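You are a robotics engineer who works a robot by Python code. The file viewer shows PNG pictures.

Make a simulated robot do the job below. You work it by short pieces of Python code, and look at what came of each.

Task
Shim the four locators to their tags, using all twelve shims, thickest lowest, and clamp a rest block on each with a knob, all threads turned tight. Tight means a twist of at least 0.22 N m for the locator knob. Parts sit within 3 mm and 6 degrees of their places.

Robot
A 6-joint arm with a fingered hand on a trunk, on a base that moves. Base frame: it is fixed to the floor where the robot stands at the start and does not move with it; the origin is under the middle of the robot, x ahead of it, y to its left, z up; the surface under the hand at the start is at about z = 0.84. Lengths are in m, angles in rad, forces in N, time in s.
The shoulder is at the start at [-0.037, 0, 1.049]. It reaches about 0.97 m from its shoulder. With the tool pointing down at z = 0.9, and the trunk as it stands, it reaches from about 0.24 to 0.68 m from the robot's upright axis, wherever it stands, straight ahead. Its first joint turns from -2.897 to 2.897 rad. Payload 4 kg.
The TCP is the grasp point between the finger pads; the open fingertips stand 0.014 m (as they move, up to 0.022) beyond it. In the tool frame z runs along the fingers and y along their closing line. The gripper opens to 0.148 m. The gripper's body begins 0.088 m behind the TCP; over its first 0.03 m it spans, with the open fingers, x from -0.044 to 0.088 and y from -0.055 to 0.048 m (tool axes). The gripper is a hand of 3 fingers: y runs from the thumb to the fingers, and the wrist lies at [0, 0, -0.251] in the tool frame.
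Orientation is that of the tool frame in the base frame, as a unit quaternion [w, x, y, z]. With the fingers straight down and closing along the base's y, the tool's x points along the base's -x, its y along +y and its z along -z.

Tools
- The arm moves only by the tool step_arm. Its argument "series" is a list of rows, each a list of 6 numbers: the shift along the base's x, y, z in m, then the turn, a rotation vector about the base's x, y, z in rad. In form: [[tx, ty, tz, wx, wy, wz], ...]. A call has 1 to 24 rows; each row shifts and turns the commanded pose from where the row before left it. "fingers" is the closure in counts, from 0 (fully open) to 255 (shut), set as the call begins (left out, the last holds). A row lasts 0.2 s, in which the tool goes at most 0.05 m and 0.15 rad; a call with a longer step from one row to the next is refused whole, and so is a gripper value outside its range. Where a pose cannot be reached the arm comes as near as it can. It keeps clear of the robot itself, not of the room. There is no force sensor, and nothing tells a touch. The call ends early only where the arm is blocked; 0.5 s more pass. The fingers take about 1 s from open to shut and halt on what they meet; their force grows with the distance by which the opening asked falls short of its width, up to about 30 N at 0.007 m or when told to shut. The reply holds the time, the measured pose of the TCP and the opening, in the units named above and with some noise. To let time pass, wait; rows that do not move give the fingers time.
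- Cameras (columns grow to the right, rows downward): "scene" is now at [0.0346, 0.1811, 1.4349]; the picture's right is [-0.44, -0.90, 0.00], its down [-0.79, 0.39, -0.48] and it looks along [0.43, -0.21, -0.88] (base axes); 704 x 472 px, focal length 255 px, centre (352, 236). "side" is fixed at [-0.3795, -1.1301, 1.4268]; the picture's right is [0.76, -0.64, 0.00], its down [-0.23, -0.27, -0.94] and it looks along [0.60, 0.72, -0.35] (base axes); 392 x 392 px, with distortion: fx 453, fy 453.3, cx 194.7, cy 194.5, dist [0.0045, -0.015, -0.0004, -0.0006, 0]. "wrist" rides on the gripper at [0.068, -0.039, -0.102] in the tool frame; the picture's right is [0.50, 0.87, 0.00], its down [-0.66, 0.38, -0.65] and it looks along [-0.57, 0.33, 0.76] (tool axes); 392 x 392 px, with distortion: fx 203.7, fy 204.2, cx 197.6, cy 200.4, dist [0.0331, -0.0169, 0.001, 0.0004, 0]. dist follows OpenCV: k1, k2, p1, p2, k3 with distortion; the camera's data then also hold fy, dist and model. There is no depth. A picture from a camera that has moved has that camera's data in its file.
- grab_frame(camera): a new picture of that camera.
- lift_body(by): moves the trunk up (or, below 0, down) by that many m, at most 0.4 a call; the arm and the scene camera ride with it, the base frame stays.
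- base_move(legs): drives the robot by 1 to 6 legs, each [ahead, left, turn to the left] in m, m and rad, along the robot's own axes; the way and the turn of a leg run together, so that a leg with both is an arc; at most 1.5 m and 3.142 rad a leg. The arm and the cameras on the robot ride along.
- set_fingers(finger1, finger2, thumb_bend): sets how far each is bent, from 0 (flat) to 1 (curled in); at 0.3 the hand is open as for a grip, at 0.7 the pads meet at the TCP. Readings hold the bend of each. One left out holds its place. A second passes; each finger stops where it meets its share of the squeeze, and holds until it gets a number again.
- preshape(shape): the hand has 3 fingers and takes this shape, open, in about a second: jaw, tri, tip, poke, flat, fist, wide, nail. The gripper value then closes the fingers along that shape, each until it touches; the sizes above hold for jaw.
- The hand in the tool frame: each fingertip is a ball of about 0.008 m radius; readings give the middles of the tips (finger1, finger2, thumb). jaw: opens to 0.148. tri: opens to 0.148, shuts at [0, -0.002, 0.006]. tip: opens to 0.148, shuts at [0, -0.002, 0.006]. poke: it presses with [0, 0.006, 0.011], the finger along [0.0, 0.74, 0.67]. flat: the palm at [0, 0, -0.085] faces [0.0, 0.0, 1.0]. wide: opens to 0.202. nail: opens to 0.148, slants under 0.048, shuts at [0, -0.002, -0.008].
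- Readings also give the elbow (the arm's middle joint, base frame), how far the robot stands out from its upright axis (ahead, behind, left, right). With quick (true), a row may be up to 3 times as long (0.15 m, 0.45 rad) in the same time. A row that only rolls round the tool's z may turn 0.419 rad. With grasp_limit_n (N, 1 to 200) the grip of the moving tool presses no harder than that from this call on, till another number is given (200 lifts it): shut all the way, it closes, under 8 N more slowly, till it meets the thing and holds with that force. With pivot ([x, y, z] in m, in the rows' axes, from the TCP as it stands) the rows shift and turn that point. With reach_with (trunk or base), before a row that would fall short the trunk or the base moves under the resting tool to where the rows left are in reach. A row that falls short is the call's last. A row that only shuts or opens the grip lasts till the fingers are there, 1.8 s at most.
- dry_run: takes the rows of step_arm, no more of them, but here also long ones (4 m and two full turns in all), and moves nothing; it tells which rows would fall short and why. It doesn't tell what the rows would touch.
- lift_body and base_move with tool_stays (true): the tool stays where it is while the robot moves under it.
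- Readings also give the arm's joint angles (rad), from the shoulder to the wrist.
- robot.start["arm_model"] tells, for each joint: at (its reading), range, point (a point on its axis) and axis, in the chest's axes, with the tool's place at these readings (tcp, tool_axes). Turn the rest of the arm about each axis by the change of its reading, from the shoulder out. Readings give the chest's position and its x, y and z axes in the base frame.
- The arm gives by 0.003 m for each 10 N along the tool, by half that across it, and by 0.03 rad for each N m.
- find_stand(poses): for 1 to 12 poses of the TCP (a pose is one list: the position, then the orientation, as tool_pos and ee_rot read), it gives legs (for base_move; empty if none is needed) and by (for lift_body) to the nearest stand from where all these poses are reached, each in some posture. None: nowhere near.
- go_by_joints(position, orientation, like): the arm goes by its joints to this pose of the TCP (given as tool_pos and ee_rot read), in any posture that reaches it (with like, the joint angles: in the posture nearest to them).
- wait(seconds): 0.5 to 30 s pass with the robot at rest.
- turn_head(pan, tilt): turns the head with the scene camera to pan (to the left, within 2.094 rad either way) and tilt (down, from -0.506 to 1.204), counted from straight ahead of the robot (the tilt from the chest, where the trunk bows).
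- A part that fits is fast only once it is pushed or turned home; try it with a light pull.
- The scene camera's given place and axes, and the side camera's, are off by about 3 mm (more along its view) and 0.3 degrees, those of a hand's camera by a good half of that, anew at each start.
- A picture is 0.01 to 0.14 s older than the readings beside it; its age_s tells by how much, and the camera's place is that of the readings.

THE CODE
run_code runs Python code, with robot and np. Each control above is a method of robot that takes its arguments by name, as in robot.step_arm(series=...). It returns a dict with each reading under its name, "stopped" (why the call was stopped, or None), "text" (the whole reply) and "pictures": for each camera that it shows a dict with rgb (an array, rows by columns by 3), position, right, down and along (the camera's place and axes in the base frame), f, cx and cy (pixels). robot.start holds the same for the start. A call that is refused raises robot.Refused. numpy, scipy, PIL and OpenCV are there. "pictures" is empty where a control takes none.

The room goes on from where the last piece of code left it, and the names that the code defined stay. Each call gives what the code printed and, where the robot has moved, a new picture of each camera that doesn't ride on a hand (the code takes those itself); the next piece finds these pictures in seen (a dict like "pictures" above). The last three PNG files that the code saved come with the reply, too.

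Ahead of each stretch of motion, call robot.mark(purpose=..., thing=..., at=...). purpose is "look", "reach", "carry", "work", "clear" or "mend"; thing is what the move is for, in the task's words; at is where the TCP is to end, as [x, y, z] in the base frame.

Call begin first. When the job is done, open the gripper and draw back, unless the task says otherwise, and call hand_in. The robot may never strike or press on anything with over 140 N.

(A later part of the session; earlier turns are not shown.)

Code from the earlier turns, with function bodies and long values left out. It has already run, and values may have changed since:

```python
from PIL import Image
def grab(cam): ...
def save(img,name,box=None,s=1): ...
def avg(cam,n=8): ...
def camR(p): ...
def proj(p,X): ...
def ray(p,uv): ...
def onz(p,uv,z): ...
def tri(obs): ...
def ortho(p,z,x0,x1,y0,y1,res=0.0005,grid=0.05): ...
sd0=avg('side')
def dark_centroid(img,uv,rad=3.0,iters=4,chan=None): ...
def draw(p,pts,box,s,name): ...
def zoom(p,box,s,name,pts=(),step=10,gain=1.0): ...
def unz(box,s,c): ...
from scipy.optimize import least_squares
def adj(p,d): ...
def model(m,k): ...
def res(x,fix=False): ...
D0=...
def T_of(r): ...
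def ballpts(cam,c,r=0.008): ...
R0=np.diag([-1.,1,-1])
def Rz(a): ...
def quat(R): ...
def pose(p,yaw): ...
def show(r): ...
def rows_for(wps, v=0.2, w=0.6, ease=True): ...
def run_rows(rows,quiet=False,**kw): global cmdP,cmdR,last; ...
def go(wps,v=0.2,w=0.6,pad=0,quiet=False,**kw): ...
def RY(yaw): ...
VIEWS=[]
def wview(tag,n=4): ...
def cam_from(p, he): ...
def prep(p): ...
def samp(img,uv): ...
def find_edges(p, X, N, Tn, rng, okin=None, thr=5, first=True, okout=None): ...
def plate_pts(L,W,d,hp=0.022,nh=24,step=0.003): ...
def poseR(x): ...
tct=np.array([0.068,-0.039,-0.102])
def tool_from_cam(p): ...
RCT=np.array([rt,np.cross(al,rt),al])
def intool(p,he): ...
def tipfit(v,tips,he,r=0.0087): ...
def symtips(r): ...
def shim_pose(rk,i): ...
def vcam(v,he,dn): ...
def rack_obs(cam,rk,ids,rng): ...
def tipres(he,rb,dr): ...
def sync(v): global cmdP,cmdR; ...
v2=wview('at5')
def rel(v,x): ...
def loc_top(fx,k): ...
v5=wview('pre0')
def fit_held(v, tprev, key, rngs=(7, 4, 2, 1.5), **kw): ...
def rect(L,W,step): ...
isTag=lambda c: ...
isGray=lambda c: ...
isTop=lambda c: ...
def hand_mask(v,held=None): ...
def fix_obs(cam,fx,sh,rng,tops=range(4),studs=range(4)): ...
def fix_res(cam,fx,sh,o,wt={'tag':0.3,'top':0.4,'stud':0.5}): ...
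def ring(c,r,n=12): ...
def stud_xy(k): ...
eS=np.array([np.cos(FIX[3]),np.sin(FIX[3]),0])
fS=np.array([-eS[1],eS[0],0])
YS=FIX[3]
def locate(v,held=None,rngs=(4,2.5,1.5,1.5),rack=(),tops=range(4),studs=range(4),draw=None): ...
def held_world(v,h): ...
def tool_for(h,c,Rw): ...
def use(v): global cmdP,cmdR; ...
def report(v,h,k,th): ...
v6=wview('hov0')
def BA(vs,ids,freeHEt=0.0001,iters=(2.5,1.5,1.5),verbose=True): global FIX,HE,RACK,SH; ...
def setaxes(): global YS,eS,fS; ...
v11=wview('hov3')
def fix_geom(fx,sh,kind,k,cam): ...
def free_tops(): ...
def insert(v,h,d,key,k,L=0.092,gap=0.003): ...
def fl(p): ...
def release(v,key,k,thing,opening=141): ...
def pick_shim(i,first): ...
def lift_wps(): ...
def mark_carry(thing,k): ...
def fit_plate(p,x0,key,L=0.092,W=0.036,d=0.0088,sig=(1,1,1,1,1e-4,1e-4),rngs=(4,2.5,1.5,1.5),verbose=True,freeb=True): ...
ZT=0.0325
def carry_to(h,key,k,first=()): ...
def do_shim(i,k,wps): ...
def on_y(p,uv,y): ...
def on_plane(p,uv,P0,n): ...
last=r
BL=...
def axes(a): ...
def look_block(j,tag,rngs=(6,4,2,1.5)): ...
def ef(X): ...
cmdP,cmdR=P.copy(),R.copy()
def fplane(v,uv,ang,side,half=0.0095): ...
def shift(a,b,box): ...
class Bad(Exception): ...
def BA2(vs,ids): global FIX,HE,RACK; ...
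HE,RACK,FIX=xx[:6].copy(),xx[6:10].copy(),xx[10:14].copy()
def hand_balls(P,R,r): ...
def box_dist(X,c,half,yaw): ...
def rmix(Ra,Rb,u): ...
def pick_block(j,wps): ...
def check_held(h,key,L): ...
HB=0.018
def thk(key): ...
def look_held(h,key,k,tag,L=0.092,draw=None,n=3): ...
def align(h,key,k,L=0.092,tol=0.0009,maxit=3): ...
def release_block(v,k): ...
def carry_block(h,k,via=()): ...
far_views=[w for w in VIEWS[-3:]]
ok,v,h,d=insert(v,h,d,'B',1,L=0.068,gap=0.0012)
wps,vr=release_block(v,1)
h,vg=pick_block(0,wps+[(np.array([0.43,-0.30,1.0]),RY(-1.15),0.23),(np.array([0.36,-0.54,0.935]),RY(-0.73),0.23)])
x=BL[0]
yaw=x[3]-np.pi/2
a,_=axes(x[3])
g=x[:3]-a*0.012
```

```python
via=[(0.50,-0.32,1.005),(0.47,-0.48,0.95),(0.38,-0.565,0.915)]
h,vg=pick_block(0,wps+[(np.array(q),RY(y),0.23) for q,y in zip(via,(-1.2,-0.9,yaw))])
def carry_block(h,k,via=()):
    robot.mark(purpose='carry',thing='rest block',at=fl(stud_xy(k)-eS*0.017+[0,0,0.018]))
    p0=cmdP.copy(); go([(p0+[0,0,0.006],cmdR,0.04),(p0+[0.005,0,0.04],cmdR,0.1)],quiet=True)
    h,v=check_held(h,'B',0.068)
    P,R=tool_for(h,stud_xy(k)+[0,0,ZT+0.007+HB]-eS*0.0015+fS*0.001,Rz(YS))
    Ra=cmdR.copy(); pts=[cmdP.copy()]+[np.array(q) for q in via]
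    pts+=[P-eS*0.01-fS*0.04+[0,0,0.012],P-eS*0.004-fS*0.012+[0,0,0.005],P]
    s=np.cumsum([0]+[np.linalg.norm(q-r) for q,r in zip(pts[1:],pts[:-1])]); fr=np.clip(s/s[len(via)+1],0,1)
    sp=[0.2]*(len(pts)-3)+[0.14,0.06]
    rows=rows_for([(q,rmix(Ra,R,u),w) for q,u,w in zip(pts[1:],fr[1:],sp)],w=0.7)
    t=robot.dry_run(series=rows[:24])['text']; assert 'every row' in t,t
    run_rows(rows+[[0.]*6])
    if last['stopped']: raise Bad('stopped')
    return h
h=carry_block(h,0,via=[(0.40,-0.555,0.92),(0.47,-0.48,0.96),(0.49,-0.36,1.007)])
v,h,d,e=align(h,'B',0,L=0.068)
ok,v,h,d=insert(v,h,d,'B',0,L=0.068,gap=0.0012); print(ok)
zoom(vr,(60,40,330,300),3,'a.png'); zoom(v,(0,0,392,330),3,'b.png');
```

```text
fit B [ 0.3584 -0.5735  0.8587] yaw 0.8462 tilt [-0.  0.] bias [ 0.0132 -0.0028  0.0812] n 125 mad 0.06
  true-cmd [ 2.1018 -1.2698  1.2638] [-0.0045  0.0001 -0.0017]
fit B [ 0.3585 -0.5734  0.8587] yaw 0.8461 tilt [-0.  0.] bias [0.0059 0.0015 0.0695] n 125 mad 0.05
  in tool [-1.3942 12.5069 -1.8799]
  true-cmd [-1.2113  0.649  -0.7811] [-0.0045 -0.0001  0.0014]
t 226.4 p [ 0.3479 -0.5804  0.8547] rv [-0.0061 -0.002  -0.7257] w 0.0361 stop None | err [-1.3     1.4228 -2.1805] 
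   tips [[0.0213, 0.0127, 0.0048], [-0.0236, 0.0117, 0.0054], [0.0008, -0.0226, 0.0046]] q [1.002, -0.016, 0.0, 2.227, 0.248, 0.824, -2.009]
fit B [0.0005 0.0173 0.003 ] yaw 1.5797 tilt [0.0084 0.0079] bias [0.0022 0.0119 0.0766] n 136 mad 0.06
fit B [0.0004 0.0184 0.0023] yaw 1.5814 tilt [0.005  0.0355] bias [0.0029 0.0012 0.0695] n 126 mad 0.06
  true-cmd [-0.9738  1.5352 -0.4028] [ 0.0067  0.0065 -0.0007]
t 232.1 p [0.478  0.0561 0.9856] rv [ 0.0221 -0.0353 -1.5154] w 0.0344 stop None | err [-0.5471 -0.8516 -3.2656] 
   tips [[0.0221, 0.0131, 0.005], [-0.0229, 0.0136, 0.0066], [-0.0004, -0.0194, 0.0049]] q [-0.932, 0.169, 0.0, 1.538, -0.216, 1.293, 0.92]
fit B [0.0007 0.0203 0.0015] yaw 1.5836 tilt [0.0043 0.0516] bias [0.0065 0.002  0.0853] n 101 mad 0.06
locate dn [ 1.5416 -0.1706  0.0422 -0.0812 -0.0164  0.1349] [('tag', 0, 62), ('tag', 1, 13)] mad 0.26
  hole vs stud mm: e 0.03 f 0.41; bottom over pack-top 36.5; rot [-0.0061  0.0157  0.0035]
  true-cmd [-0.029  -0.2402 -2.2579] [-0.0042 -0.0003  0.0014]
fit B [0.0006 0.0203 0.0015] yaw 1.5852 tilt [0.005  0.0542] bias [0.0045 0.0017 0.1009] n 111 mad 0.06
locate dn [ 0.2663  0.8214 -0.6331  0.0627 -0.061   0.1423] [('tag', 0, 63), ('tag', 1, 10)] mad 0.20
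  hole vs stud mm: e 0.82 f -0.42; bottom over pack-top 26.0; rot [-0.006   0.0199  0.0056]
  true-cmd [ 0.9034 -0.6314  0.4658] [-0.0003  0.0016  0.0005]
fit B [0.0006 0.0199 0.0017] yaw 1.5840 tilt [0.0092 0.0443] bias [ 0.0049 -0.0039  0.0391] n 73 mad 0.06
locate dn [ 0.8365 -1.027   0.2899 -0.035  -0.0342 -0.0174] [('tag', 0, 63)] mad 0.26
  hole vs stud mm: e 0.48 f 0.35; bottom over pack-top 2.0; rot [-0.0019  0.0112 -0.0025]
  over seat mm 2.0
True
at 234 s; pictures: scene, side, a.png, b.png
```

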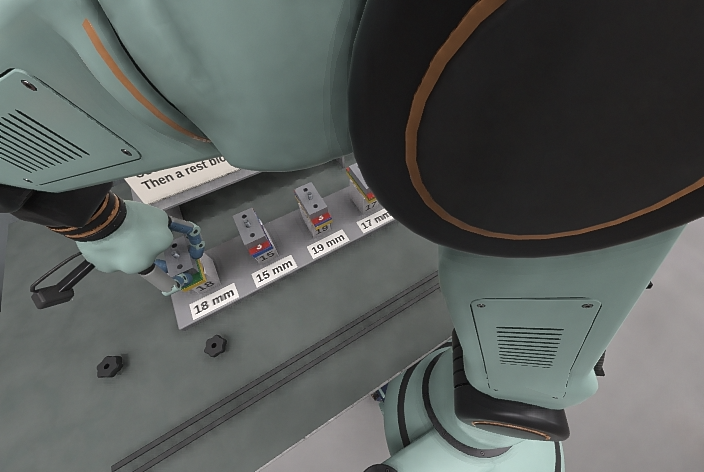

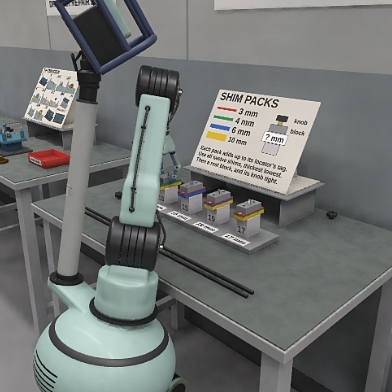

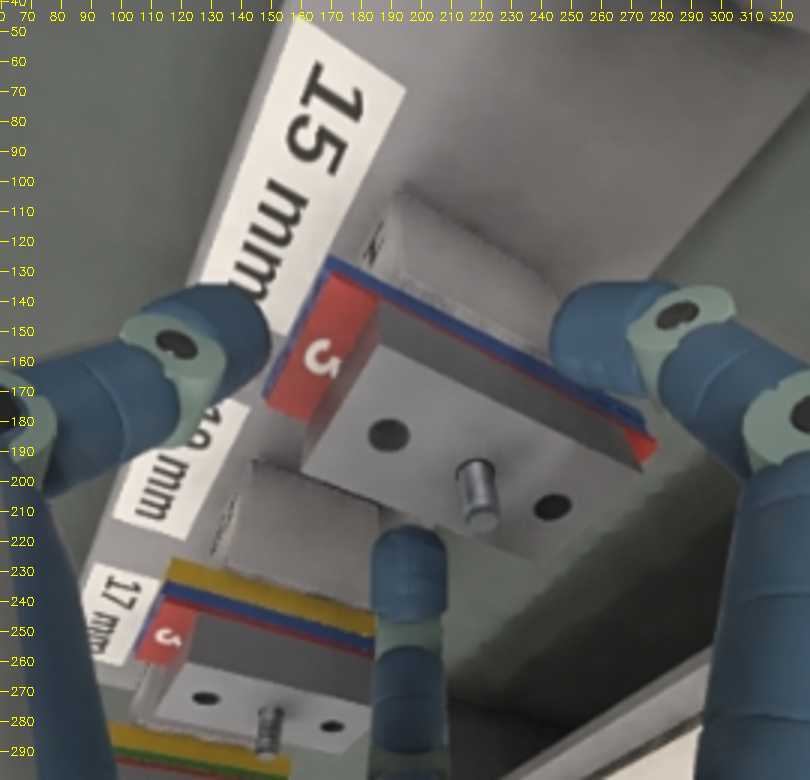

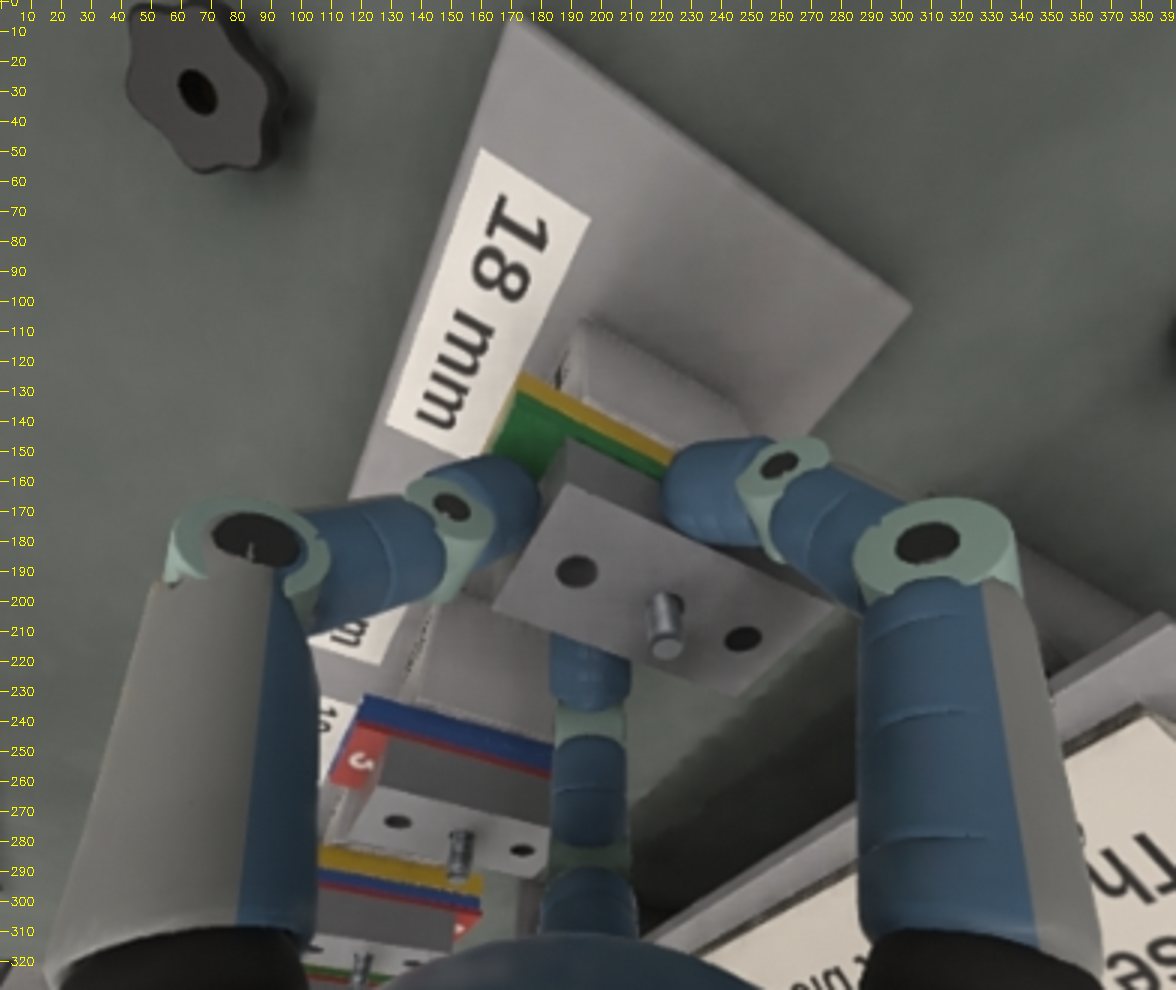

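```python
vcur=v
def recam(w,rack=()):
    locate(w,w.get('held'),rack=rack,tops=[],studs=[]); return w['cam']
cs=[recam(v5,[0,1,2,3]),recam(v6),recam(v11,[1,2,3,4]),recam(vcur)]
g0=[(222,87),(366,138),(177,259),(65.5,30.5)]
uvs=[dark_centroid(w['rgb'],q,r) for w,q,r in zip((v5,v6,v11,vcur),g0,(6,6,5,9))]; print(uvs)
K1,rr=tri(list(zip(cs,uvs))); print(K1,rr)
ims=[]
for c in (cs[0],cs[3]):
    q=dict(c); q['rgb']=np.clip(255*(c['rgb']/255.)**(1/1.8),0,255).astype(np.uint8)
    ims.append(ortho(q,K1[2],K1[0]-0.03,K1[0]+0.03,K1[1]-0.03,K1[1]+0.03,0.0001,0.01)[:600,:600])
Image.fromarray(np.hstack(ims)).save('a.png')
w=far_views[2]; cam=cam_from(w,HE); w0=far_views[0]; cam0=cam_from(w0,HE)
KF,rr=tri([(cam,dark_centroid(w['rgb'],(254.5,291.5),4)),(cam0,dark_centroid(w0['rgb'],(251,263),4)),(adj(sd0,D0[1]),(330.8,212))]); print('far',KF,rr)
KF=onz(cam0,dark_centroid(w0['rgb'],(251,263),4),K1[2]); print(KF,onz(cam,dark_centroid(w['rgb'],(254.5,291.5),4),K1[2]))
KFb=onz(cam,dark_centroid(w['rgb'],(254.5,291.5),4),K1[2])
pts=[proj(cam,X) for z,r in ((0,0.018),(-0.012,0.018),(-0.024,0.008)) for X in ring(KFb+[0,0,z],r,16)]
a=zoom(w,(225,258,285,308),11,None,pts,gain=2); b=zoom(w,(225,258,285,308),11,None,gain=2); Image.fromarray(np.hstack([a,b])).save('b.png')
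zoom(v2,(250,270,300,320),14,'c.png',gain=2);
```

```text
locate dn [ 0.2447 -0.3075  1.0196 -0.2473 -0.1932 -2.7586] [('tag', 0, 26), ('tag', 1, 78)] mad 0.24
locate dn [ 0.7192 -0.7957 -0.6758 -0.0633 -0.0438  0.2357] [('tag', 0, 78), ('tag', 1, 9)] mad 0.22
locate dn [ 0.755   1.2155  0.9089  0.0734 -0.9262  0.0779] [('tag', 0, 53)] mad 0.28
locate dn [ 0.8365 -1.027   0.2899 -0.035  -0.0342 -0.0174] [('tag', 0, 63)] mad 0.26
[array([221.9768,  86.8389]), array([365.6682, 138.0944]), array([176.6507, 258.6863]), array([65.2852, 30.1996])]
[0.3804 0.0875 0.9072] [array([10.06, 40.48]), array([ -29.51, -132.99]), array([ 5.48, 59.42]), array([  1.5 , -12.45])]
far [ 0.8487 -0.3705  0.8594] [array([ 0.67, -2.28]), array([-0.44, -0.59]), array([ 0.44, -0.75])]
[ 0.775  -0.394   0.9072] [ 0.7551 -0.4001  0.9072]
at 234 s; pictures: a.png, b.png, c.png
```

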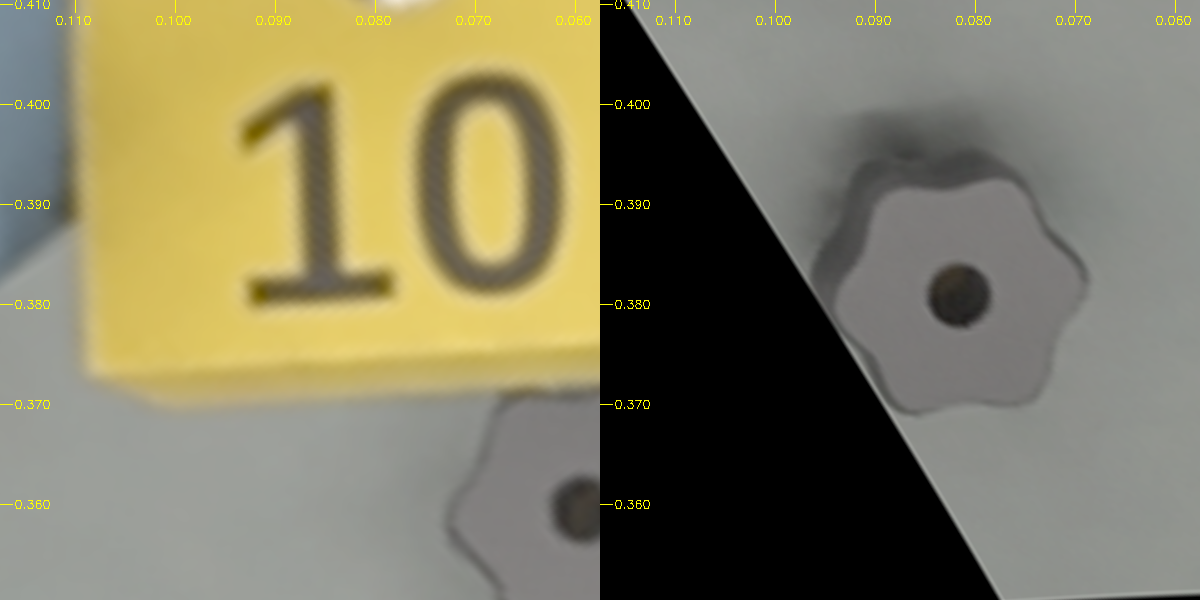

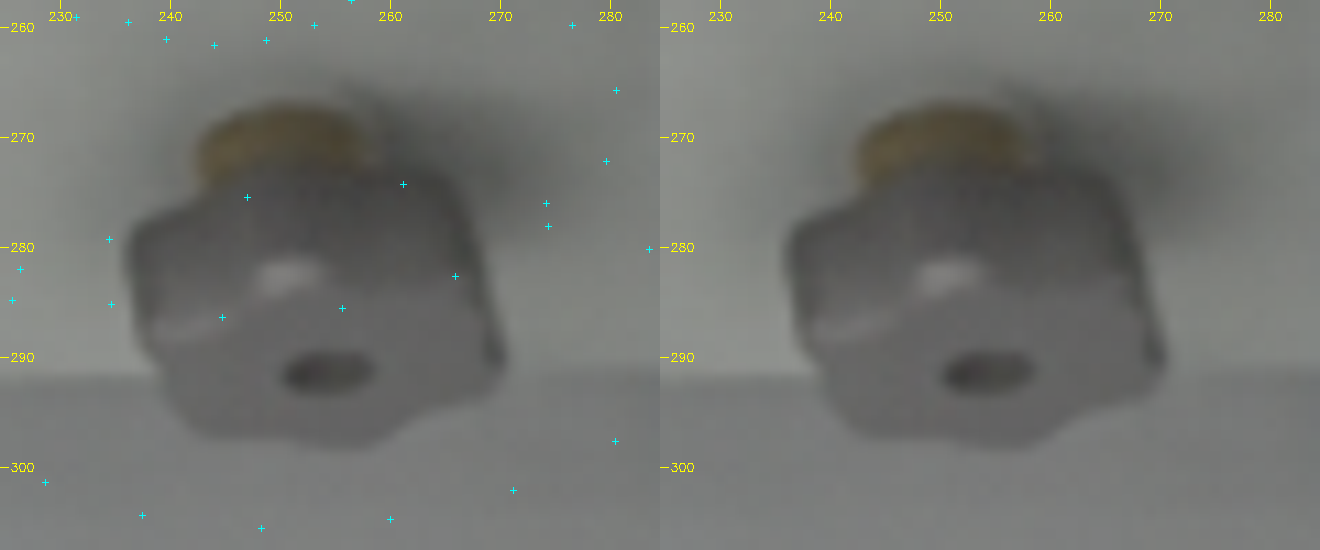

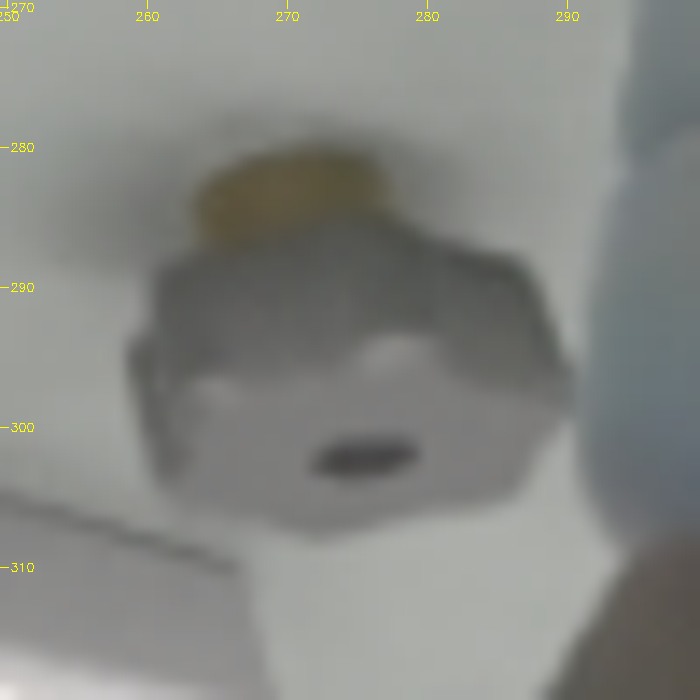

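```python
c2=recam(v2,[4,5,6])
K1,rr=tri([(cs[0],uvs[0]),(cs[2],uvs[2]),(cs[3],uvs[3]),(c2,dark_centroid(v2['rgb'],(275.5,302.3),4))]); print(K1,rr)
K2=onz(cs[1],uvs[1],K1[2]); print('K2',K2)
K3=onz(cs[0],dark_centroid(v5['rgb'],(178.7,258.5),3),K1[2]); c11=cs[2]; print('K3',K3,onz(c11,dark_centroid(v11['rgb'],(261.5,312.5),3),K1[2]))
print('far',onz(cam0,dark_centroid(w0['rgb'],(251,263),4),K1[2]),onz(cam,dark_centroid(w['rgb'],(254.5,291.5),4),K1[2]))
KF=onz(cam,dark_centroid(w['rgb'],(254.5,291.5),4),K1[2])
ims=[]
for c in (cs[0],cs[3]):
    q=dict(c); q['rgb']=np.clip(255*(c['rgb']/255.)**(1/1.8),0,255).astype(np.uint8)
    ims.append(ortho(q,K1[2],K1[0]-0.03,K1[0]+0.03,K1[1]-0.03,K1[1]+0.03,0.0001,0.01)[:600,:600])
Image.fromarray(np.hstack(ims)).save('a.png')
pts=[proj(cam,X) for z,r in ((0,0.017),(-0.012,0.017),(0.8415-K1[2],0.008)) for X in ring(KF+[0,0,z],r,16)]
a=zoom(w,(225,258,285,308),11,None,pts,gain=2)
pts=[proj(c2,X) for z,r in ((0,0.017),(-0.012,0.017),(0.8415-K1[2],0.008)) for X in ring(K1+[0,0,z],r,16)]
b=zoom(v2,(245,270,305,320),11,None,pts,gain=2); Image.fromarray(np.hstack([a,b])).save('b.png')
```

```text
locate dn [-0.1844 -0.4599  0.1401  1.6142 -1.5869 -1.3816] [('tag', 1, 45)] mad 0.31
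[0.3643 0.0685 0.8616] [array([ 0.02, -0.19]), array([0.06, 0.06]), array([0.25, 0.16]), array([0.03, 0.04])]
K2 [0.4107 0.234  0.8616]
K3 [0.6488 0.1827 0.8616] [0.4103 0.2332 0.8616]
far [ 0.8464 -0.3709  0.8616] [ 0.8491 -0.3716  0.8616]
at 234 s; pictures: a.png, b.png
```

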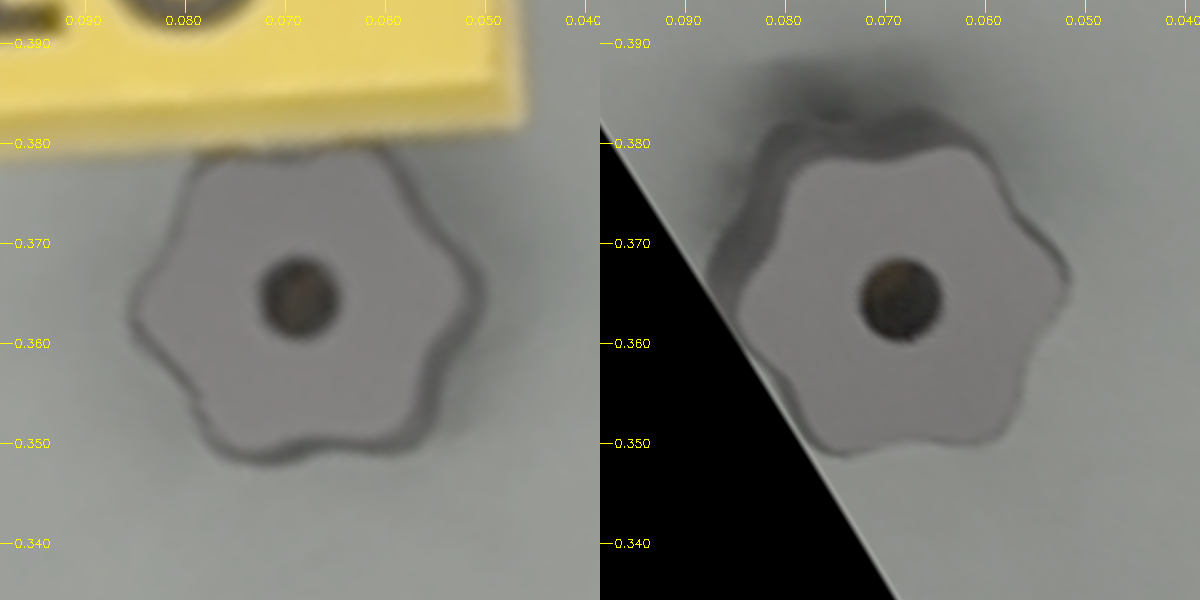

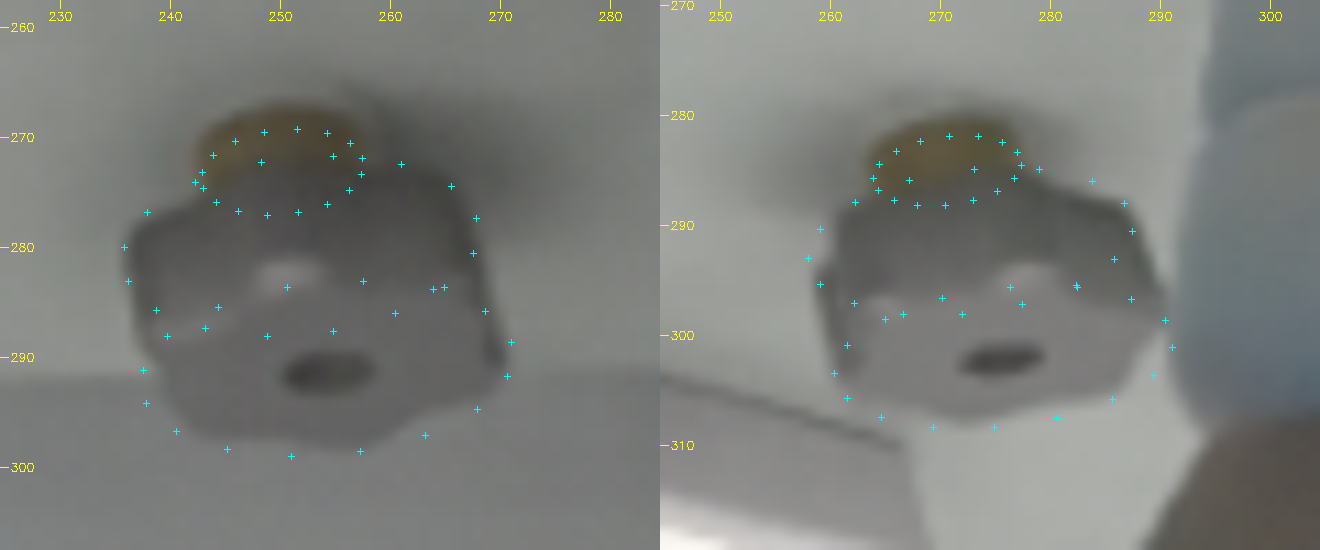

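```python
KS=[0.0158,0.00125,0.012,0.0041]
def knob_pts(x,cam):
    R=poseR(x); cpos=R.T@(cam['position']-x[:3])
    th=np.linspace(0,2*np.pi,90,endpoint=False); r=KS[0]+KS[1]*np.cos(6*th); dr=-6*KS[1]*np.sin(6*th)
    X=np.c_[r*np.cos(th),r*np.sin(th),0*th]; T=np.c_[dr*np.cos(th)-r*np.sin(th),dr*np.sin(th)+r*np.cos(th),0*th]; T/=np.linalg.norm(T,axis=1,keepdims=True)
    N=np.c_[T[:,1],-T[:,0],0*th]
    dv=(cpos-X)[:,:2]; fac=(N[:,:2]*dv).sum(1)/np.linalg.norm(dv,axis=1)
    X[:,2]=np.where(fac>0,-KS[2]+0.0004,-0.0004); keep=np.abs(fac)>0.25
    a=np.linspace(0,2*np.pi,36,endpoint=False); c,s=np.cos(a),np.sin(a)
    return np.r_[X[keep],np.c_[KS[3]*c,KS[3]*s,0*a]],np.r_[N[keep],np.c_[-c,-s,0*a]],np.r_[T[keep],np.c_[-s,c,0*a]],np.r_[np.zeros(keep.sum(),int),np.ones(36,int)]
isKnob=lambda c:max(c)<115 and max(c)-min(c)<13
def fit_knob(cam,x0,sig=(1,1,1e-4,1,1e-3,1e-3),rngs=(5,3,2,1.5),phis=None,verbose=True):
    best=None
    for ph in (phis if phis is not None else [x0[3]]):
        xa=np.r_[x0[:3],ph,x0[4:6],0,0]; x=xa.copy(); sg=np.r_[sig,0.0002,0.0002]
        for rng in rngs:
            X,N,T,K=knob_pts(x,cam); R=poseR(x)
            pts=lambda y:(X+N*y[6:][K][:,None])@poseR(y).T+y[:3]
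            uv,n,ok=find_edges(cam,pts(x),N@R.T,T@R.T,rng,isKnob,thr=2.5,first=False)
            f=lambda y: np.r_[((proj(cam,pts(y)[ok])-uv[ok])*n[ok]).sum(1)/np.where(K[ok]==1,0.2,0.4),(y-xa)/sg]
            S=least_squares(f,x,loss='soft_l1' if rng>2 else 'cauchy',x_scale=0.001); x=S.x
        r=np.abs(S.fun[:ok.sum()]); score=(r<1.0).sum()
        if best is None or score>best[0]: best=(score,x,uv[ok],int((K[ok]==1).sum()),int((K[ok]==0).sum()),np.median(r))
    sc,x,pp,nh,no,m=best
    if verbose: print('knob',x[:3],'phi %.1f'%np.degrees(x[3]),'tilt',x[4:6],'bias',x[6:]*1000,'hole',nh,'rim',no,'good',sc,'mad %.2f'%m)
    return x[:6],pp,nh
PH=np.radians([0,15,30,45])
KN=[]; ims=[]
for c,K in ((cs[3],K1),(cs[1],K2),(cs[0],K3),(cam0,np.array([0.8464,-0.3709,0.8616]))):
    c=dict(c); c.pop('mask',None)
    x,pp,nh=fit_knob(c,np.r_[K,0,0,0],phis=PH); KN.append(x)
    u=proj(c,x[:3]).round().astype(int); u=np.maximum(u,32); ims.append(zoom(c,(u[0]-32,u[1]-32,u[0]+32,u[1]+32),9,None,pp,gain=1.8))
Image.fromarray(np.vstack([np.hstack(ims[:2]),np.hstack(ims[2:])])).save('a.png')
```

```text
knob [0.3643 0.0685 0.8616] phi 35.6 tilt [-0.     -0.0002] bias [ 0.0736 -0.0901] hole 36 rim 65 good 85 mad 0.36
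knob [0.4109 0.2338 0.8616] phi 3.8 tilt [-0.0003 -0.0001] bias [-0.0182  0.0728] hole 36 rim 83 good 104 mad 0.56
knob [0.6487 0.1824 0.8616] phi -17.4 tilt [-0.  0.] bias [-0.3651  0.1757] hole 36 rim 63 good 86 mad 0.36
knob [ 0.8462 -0.3705  0.8616] phi 20.4 tilt [-0.      0.0001] bias [-0.0045  0.0586] hole 36 rim 65 good 78 mad 0.54
at 234 s; pictures: a.png
```

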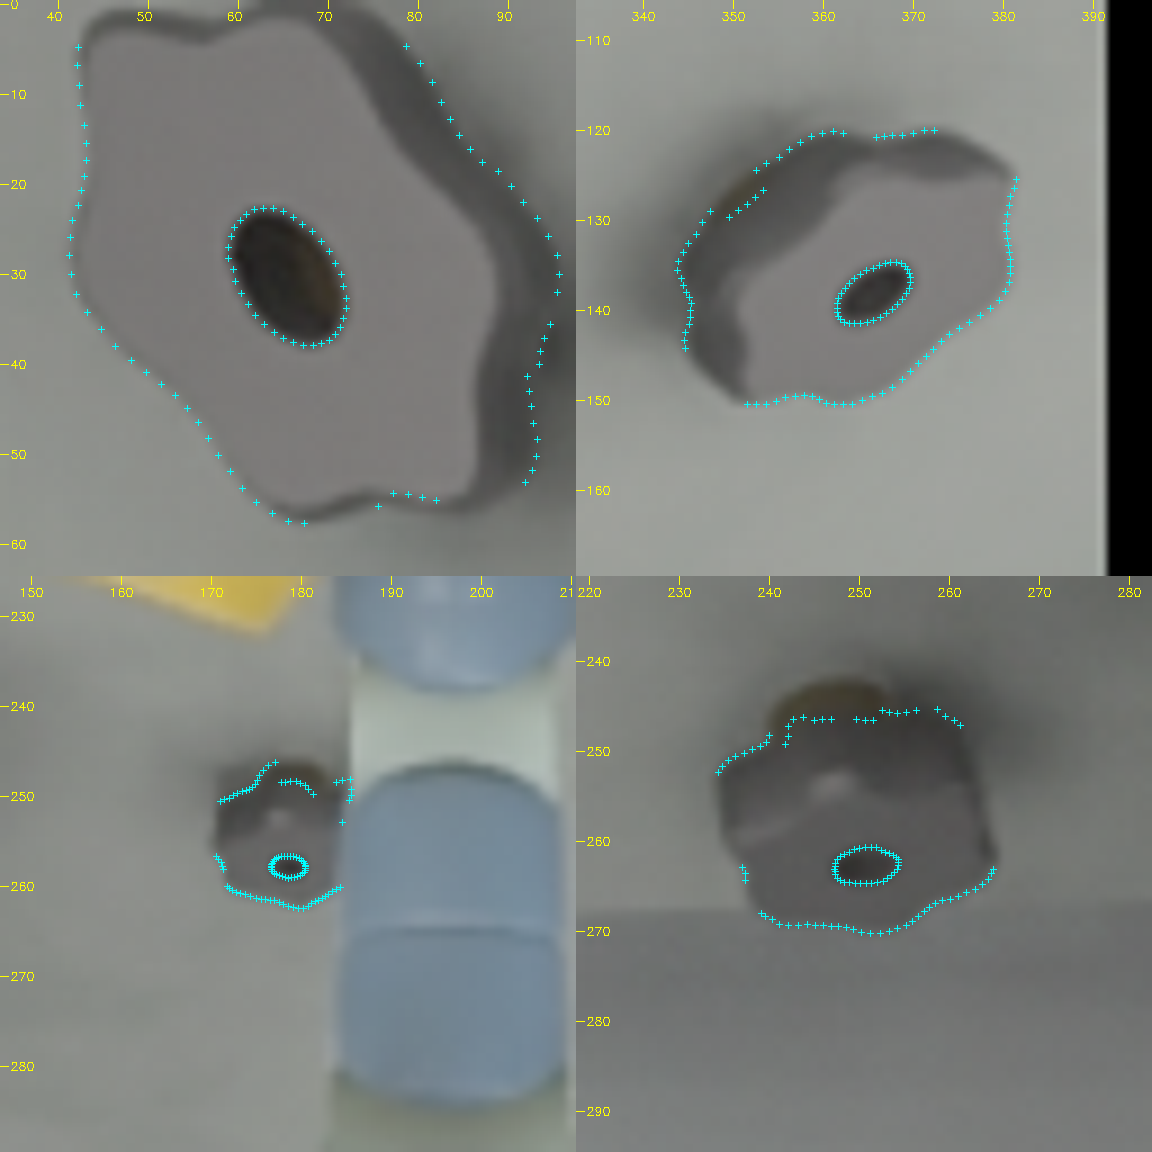

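```python
def near_yaw(phi,want): return phi+np.round((want-phi)/(np.pi/3))*np.pi/3
def look_knob(j,tag,rngs=(6,4,2,1.5)):
    v=wview(tag,2); hand_mask(v); v['P'],v['R']=tool_from_cam(v); cam=cam_from(v,HE); cam['mask']=v['mask']; v['cam']=cam
    x,pp,nh=fit_knob(cam,KN[j],rngs=rngs,phis=KN[j][3]+np.radians([0,-8,8])); v['pp']=pp
    if nh<24 or np.linalg.norm(x[:3]-KN[j][:3])>0.006: zoom(v,(0,0,392,330),3,'bad.png',pp); raise Bad('knob')
    return v,x
def tool_cam(v):
    q={k:v[k] for k in ('rgb','f','fy','cx','cy','dist')}
    q['position']=R0@tct; q['right'],q['down'],q['along']=RCT@R0.T
    return cam_from(q,HE)
def reach_knob(j,wps,want):
    x=KN[j]; yaw=near_yaw(x[3],want)
    rows=rows_for(wps+[(np.r_[x[:2],0.905],RY(yaw),0.18),(np.r_[x[:2],0.89],RY(yaw),0.07)],w=0.72)
    if len(rows)<=24:
        t=robot.dry_run(series=rows)['text']; assert 'every row' in t,t
    run_rows(rows[:3],quiet=True) if False else None
    run_rows(rows+[[0.]*6],quiet=True,fingers=158)
    if last['stopped']: raise Bad('stopped')
    v,x=look_knob(j,'hovK%d'%j); use(v); KN[j]=x; yaw=near_yaw(x[3],yaw)
    g=x[:3]+[0,0,-0.0008]
    go([(g+[0,0,0.010],RY(yaw),0.06),(g,RY(yaw),0.035)],pad=1,quiet=True)
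    v,x=look_knob(j,'atK%d'%j); t=rel(v,x)[0]; print('  in tool',t*1000); use(v)
    return v,x,t
wps,vr=release_block(vcur,0)
robot.mark(purpose='reach',thing='knob',at=fl(KN[0][:3]))
p0=cmdP.copy()
v,x,t=reach_knob(0,[(p0+[0,0,0.028],cmdR,0.12),(p0+[-0.035,0.003,0.042],RY(-1.25),0.18),(np.array([0.385,0.066,0.965]),RY(-0.8),0.2)],-0.42)
zoom(vr,(60,40,330,300),3,'a.png'); zoom(v,(100,100,300,280),5,'b.png',v['pp'],gain=1.5);
```

```text
true-cmd [0.2298 0.6557 0.6432] [-0.0009  0.0009 -0.0014]
locate dn [ 0.6332  0.1411  0.3566 -0.0134 -0.0454  1.9979] [('tag', 0, 52), ('tag', 1, 34)] mad 0.21
fit B [0.4993 0.057  0.9528] yaw 0.0701 tilt [ 0.0021 -0.0014] bias [ 0.0023 -0.0015  0.0217] n 73 mad 0.07
  LAID: rel. to seat mm [0.9042 0.3573 0.4595] tilt [ 0.0021 -0.0014]
  true-cmd [ 0.2704 -0.0278  0.4965] [ 0.0027 -0.0002  0.0008]
knob [0.3649 0.0689 0.8616] phi 35.7 tilt [0.0002 0.0002] bias [ 0.1614 -0.1193] hole 36 rim 79 good 91 mad 0.52
  true-cmd [0.8405 0.114  1.2051] [ 0.0035 -0.0061  0.0032]
knob [0.3636 0.0686 0.8616] phi 35.6 tilt [0.0005 0.0005] bias [-0.141  -0.0856] hole 36 rim 65 good 74 mad 0.64
  in tool [ 0.2142 -0.2255 -3.1936]
  true-cmd [-1.0877 -0.1825 -2.3785] [-0.0018  0.0058  0.0007]
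at 239 s; pictures: scene, side, a.png, b.png
```

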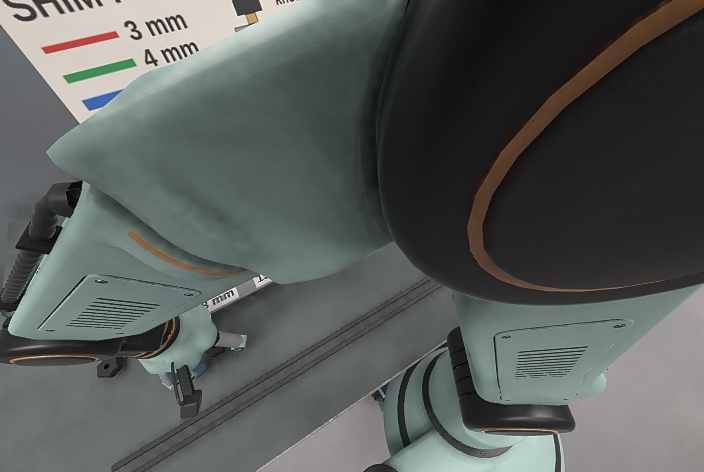

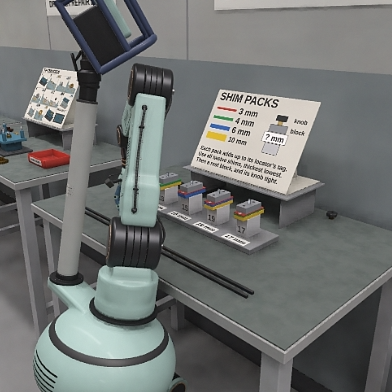

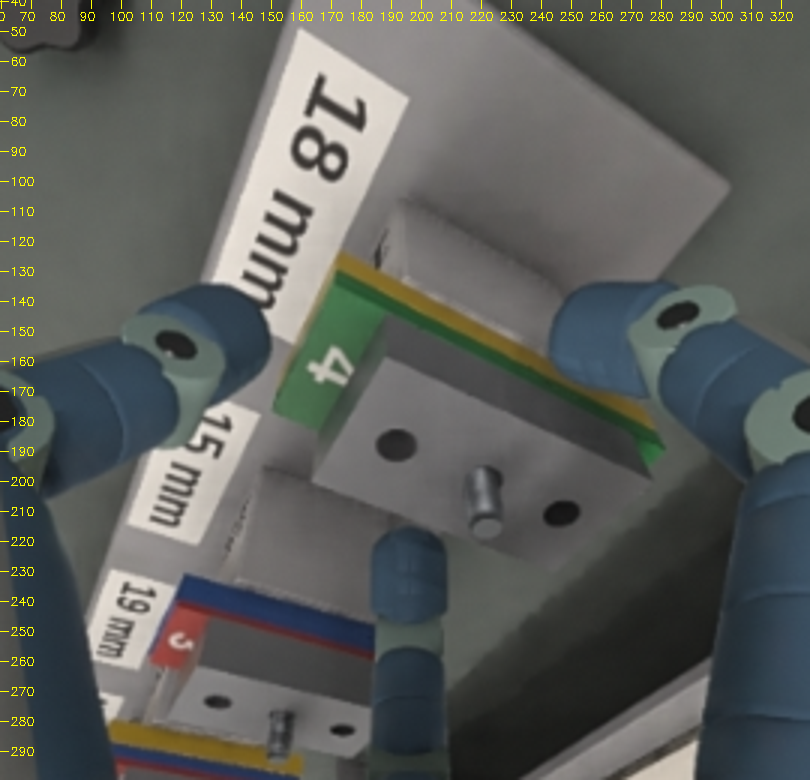

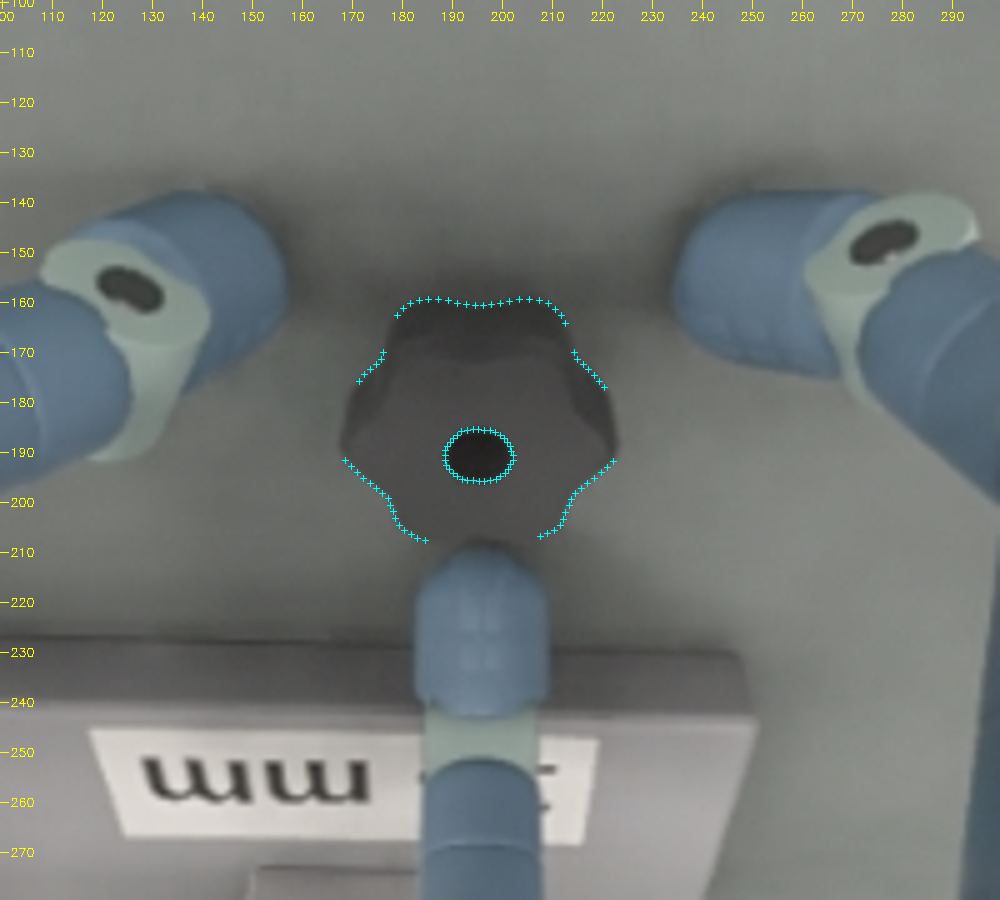

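```python
def fit_knob_held(v,h,zs=0.0015,ts=0.03,phis=None,rngs=(5,3,2,1.5)):
    return fit_knob(tool_cam(v),h,sig=(1,1,zs,1,ts,ts),rngs=rngs,phis=phis)
h0=np.r_[R0@t,0,0,0]
h,pp,nh=fit_knob_held(v,h0)
run_rows([[0,0,0.001,0,0,0],[0.]*6],fingers=235,grasp_limit_n=18)
v=wview('gripK0',2); h,pp,nh=fit_knob_held(v,h)
robot.mark(purpose='carry',thing='knob',at=fl(stud_xy(0)+[0,0,0.05]))
p0=cmdP.copy(); go([(p0+[0,0,0.006],cmdR,0.04),(p0+[0,0,0.04],cmdR,0.1)])
v=wview('liftK0',3); h,pp,nh=fit_knob_held(v,h)
zoom(v,(130,120,270,250),7,'b.png',pp,gain=1.6);
```

```text
knob [-0.0022 -0.0013  0.0062] phi -0.1 tilt [-0.0051  0.0243] bias [-0.6723 -0.0211] hole 36 rim 76 good 102 mad 0.34
t 239.6 p [0.3632 0.0676 0.8596] rv [-0.002  0.004 -0.423] w 0.0256 stop None | err [-0.624  -1.1342  0.1659] 
   tips [[0.02, 0.0126, 0.006], [-0.0199, 0.0122, 0.0075], [0.0, -0.0222, 0.0072]] q [-1.091, 0.18, 0.0, 1.958, -0.239, 0.92, 0.08]
knob [-0.0038 -0.0013  0.006 ] phi -0.1 tilt [-0.0053  0.0222] bias [-0.9433  0.0763] hole 36 rim 77 good 100 mad 0.43
t 240.7 p [0.3622 0.0673 0.9003] rv [-0.002  0.004 -0.423] w 0.0294 stop None | err [-1.624  -1.4342  0.8659] 
   tips [[0.0194, 0.0125, 0.0048], [-0.019, 0.0113, 0.0062], [0.0008, -0.0209, 0.0063]] q [-1.112, 0.127, 0.0, 1.904, -0.225, 1.026, 0.072]
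knob [-0.0037 -0.0011  0.0074] phi -2.1 tilt [0.0049 0.026 ] bias [-0.9284  0.0574] hole 36 rim 72 good 99 mad 0.33
at 241 s; pictures: scene, side, b.png
```

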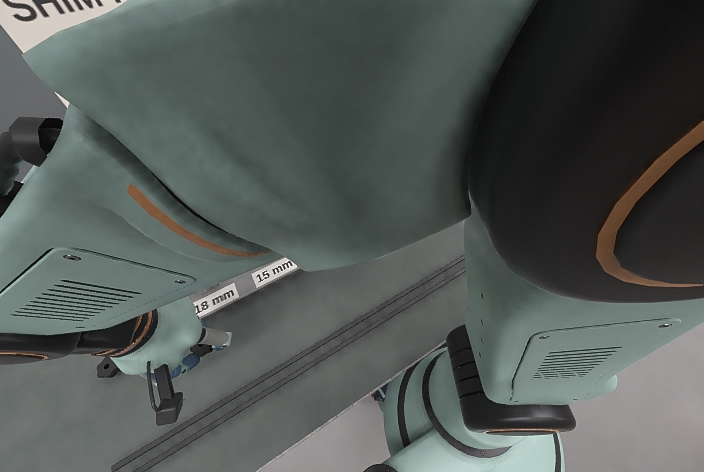

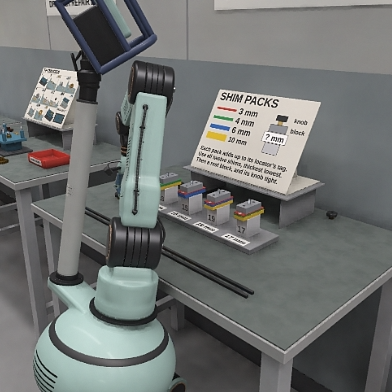

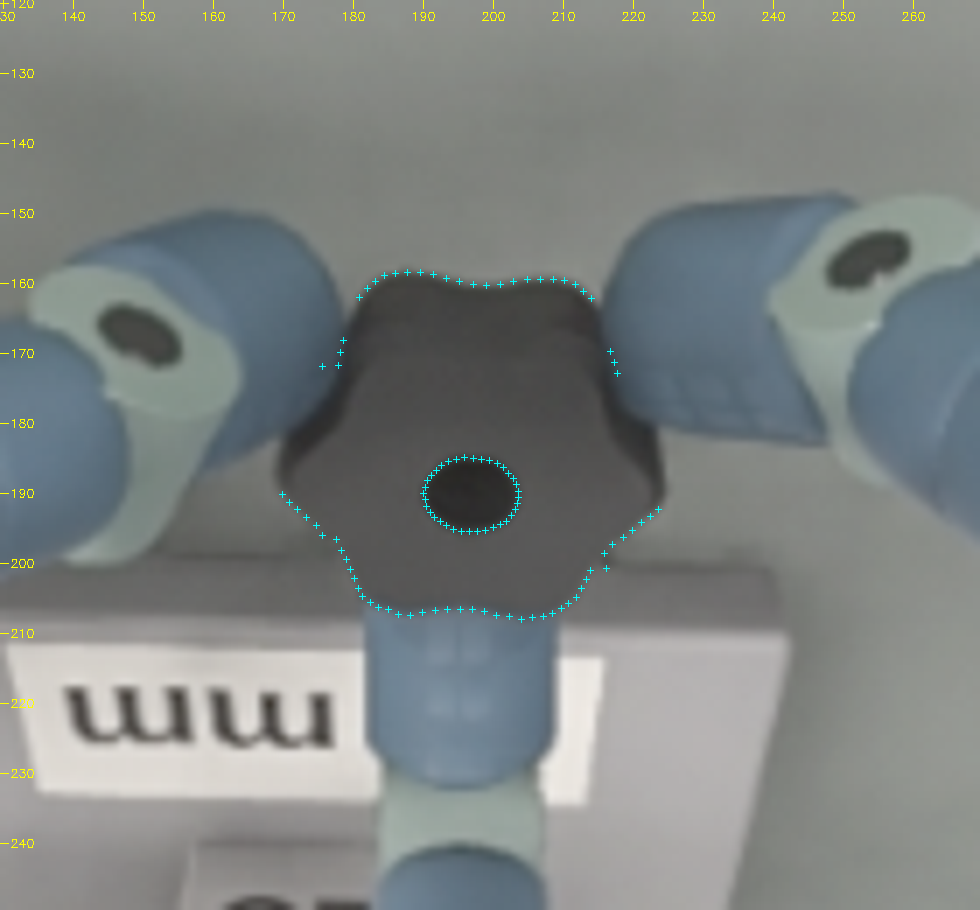

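```python
vK=v; wat=[w for w in VIEWS if w['tag']=='atK0'][-1]; whov=[w for w in VIEWS if w['tag']=='hovK0'][-1]
for w in (wat,whov): locate(w,None,tops=[],studs=[])
camsK=[wat['cam'],whov['cam'],cs[3],cs[0],cs[2]]
def knob_pts(x,cam,ks=None,fixed=None):
    ks=KS if ks is None else ks
    R=poseR(x); cpos=R.T@(cam['position']-x[:3])
    th=np.linspace(0,2*np.pi,90,endpoint=False); r=ks[0]+ks[1]*np.cos(6*th)+ks[4]*np.cos(12*th); dr=-6*ks[1]*np.sin(6*th)-12*ks[4]*np.sin(12*th)
    X=np.c_[r*np.cos(th),r*np.sin(th),0*th]; T=np.c_[dr*np.cos(th)-r*np.sin(th),dr*np.sin(th)+r*np.cos(th),0*th]; T/=np.linalg.norm(T,axis=1,keepdims=True)
    N=np.c_[T[:,1],-T[:,0],0*th]
    dv=(cpos-X)[:,:2]; fac=(N[:,:2]*dv).sum(1)/np.linalg.norm(dv,axis=1) if fixed is None else fixed
    X[:,2]=np.where(fac>0,-ks[2],-ks[5]); keep=np.abs(fac)>0.3
    a=np.linspace(0,2*np.pi,36,endpoint=False); c,s=np.cos(a),np.sin(a)
    knob_pts.fac=fac
    return np.r_[X[keep],np.c_[ks[3]*c,ks[3]*s,0*a]],np.r_[N[keep],np.c_[-c,-s,0*a]],np.r_[T[keep],np.c_[-s,c,0*a]],np.r_[np.zeros(keep.sum(),int),np.ones(36,int)]
y=np.r_[0.3643,0.0685,0.8616,np.radians(35.6),0.0158,0.00125,0.0116,0.0041,0,0.0004,np.zeros(3*5)]
for rng in (3,2,1.5):
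    OB=[]
    for i,c in enumerate(camsK):
        x=np.r_[y[:3]+y[10+3*i:13+3*i],y[3],0,0]; X,N,T,K=knob_pts(x,c,y[4:10]); R=poseR(x)
        uv,n,ok=find_edges(c,X@R.T+x[:3],N@R.T,T@R.T,rng,isKnob,thr=2.5,first=False); OB.append((uv,n,ok,K,knob_pts.fac.copy()))
    def f(y):
        r=[]
        for i,(c,(uv,n,ok,K,fac)) in enumerate(zip(camsK,OB)):
            x=np.r_[y[:3]+y[10+3*i:13+3*i],y[3],0,0]; X=knob_pts(x,c,y[4:10],fac)[0]@poseR(x).T+x[:3]
            r.append(((proj(c,X[ok])-uv[ok])*n[ok]).sum(1)/np.where(K[ok]==1,0.2,0.3))
        return np.concatenate(r+[y[10:]/0.0001])
    S=least_squares(f,y,loss='soft_l1',x_scale=0.001); y=S.x
print(y[:4],y[4:10]*1000,y[10:].reshape(-1,3)*1000,np.median(np.abs(S.fun)))
KS=list(y[4:10]); ZK=y[2]
print('in tool at grasp',rel(wat,y[:6])[0]*1000)
def fit_knob(cam,x0,sig=(1,1,1e-4,1,1e-3,1e-3),rngs=(5,3,2,1.5),phis=None,verbose=True):
    best=None
    for ph in (phis if phis is not None else [x0[3]]):
        xa=np.r_[x0[:3],ph,x0[4:6],0,0]; x=xa.copy(); sg=np.r_[sig,0.00001,0.00005]
        for rng in rngs:
            X,N,T,K=knob_pts(x,cam); R=poseR(x)
            pts=lambda y:(X+N*y[6:][K][:,None])@poseR(y).T+y[:3]
            uv,n,ok=find_edges(cam,pts(x),N@R.T,T@R.T,rng,isKnob,thr=2.5,first=False)
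            f=lambda y: np.r_[((proj(cam,pts(y)[ok])-uv[ok])*n[ok]).sum(1)/np.where(K[ok]==1,0.2,0.35),(y-xa)/sg]
            nn=int(ok.sum())
            def rho(z):
                o=np.vstack([np.log1p(z),1/(1+z),-1/(1+z)**2]) if rng<=2 else np.vstack([2*(np.sqrt(1+z)-1),(1+z)**-0.5,-0.5*(1+z)**-1.5])
                o[0,nn:]=z[nn:]; o[1,nn:]=1; o[2,nn:]=0; return o
            S=least_squares(f,x,loss=rho,x_scale=0.001); x=S.x
        r=np.abs(S.fun[:ok.sum()]); score=(r<1.0).sum()
        if best is None or score>best[0]: best=(score,x,uv[ok],int((K[ok]==1).sum()),int((K[ok]==0).sum()),np.median(r) if len(r) else 9)
    sc,x,pp,nh,no,m=best
    if verbose: print('knob',x[:3],'phi %.1f'%np.degrees(x[3]),'tilt',x[4:6],'hole',nh,'rim',no,'good',sc,'mad %.2f'%m)
    return x[:6],pp,nh
for w in (wat,VIEWS[-2],vK):
    for zs in (0.0001,0.003): fit_knob_held(w,np.r_[0,0.0005,0.0025,0,0,0],zs=zs)
```

```text
locate dn [-0.0329 -0.1836  0.7948 -0.0128 -0.0494 -0.081 ] [('tag', 0, 41), ('tag', 1, 6)] mad 0.23
locate dn [-0.4758 -0.4185 -0.7189 -0.2477  0.0444  0.0012] [('tag', 0, 44), ('tag', 1, 10)] mad 0.41
[0.3643 0.0685 0.8616 0.6209] [16.0859  1.3574 11.5632  4.1889  0.0179  1.2295] [[ 0.0703 -0.0081 -0.0885]
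 [-0.1101 -0.059  -0.0309]
 [-0.0411 -0.0821  0.025 ]
 [ 0.1237  0.156   0.0858]
 [-0.0238  0.0413  0.0065]] 0.44607158648509126
in tool at grasp [-0.4254  0.1459 -2.3516]
knob [0.0004 0.0001 0.0024] phi -0.1 tilt [0.0066 0.0042] hole 36 rim 72 good 96 mad 0.37
knob [0.0007 0.0003 0.002 ] phi -0.0 tilt [0.0064 0.0022] hole 36 rim 72 good 97 mad 0.34
knob [-0.0014  0.0001  0.0024] phi -0.3 tilt [-0.0013  0.0258] hole 36 rim 68 good 66 mad 0.69
knob [-0.0001  0.0008  0.0002] phi -0.1 tilt [0.0029 0.0029] hole 36 rim 70 good 91 mad 0.36
knob [-0.0004  0.0008  0.0024] phi -2.7 tilt [0.0091 0.0063] hole 36 rim 67 good 92 mad 0.38
knob [-0.      0.001   0.0018] phi -2.5 tilt [0.0124 0.0044] hole 36 rim 67 good 93 mad 0.32
at 241 s; pictures: none, as the robot has not moved
```

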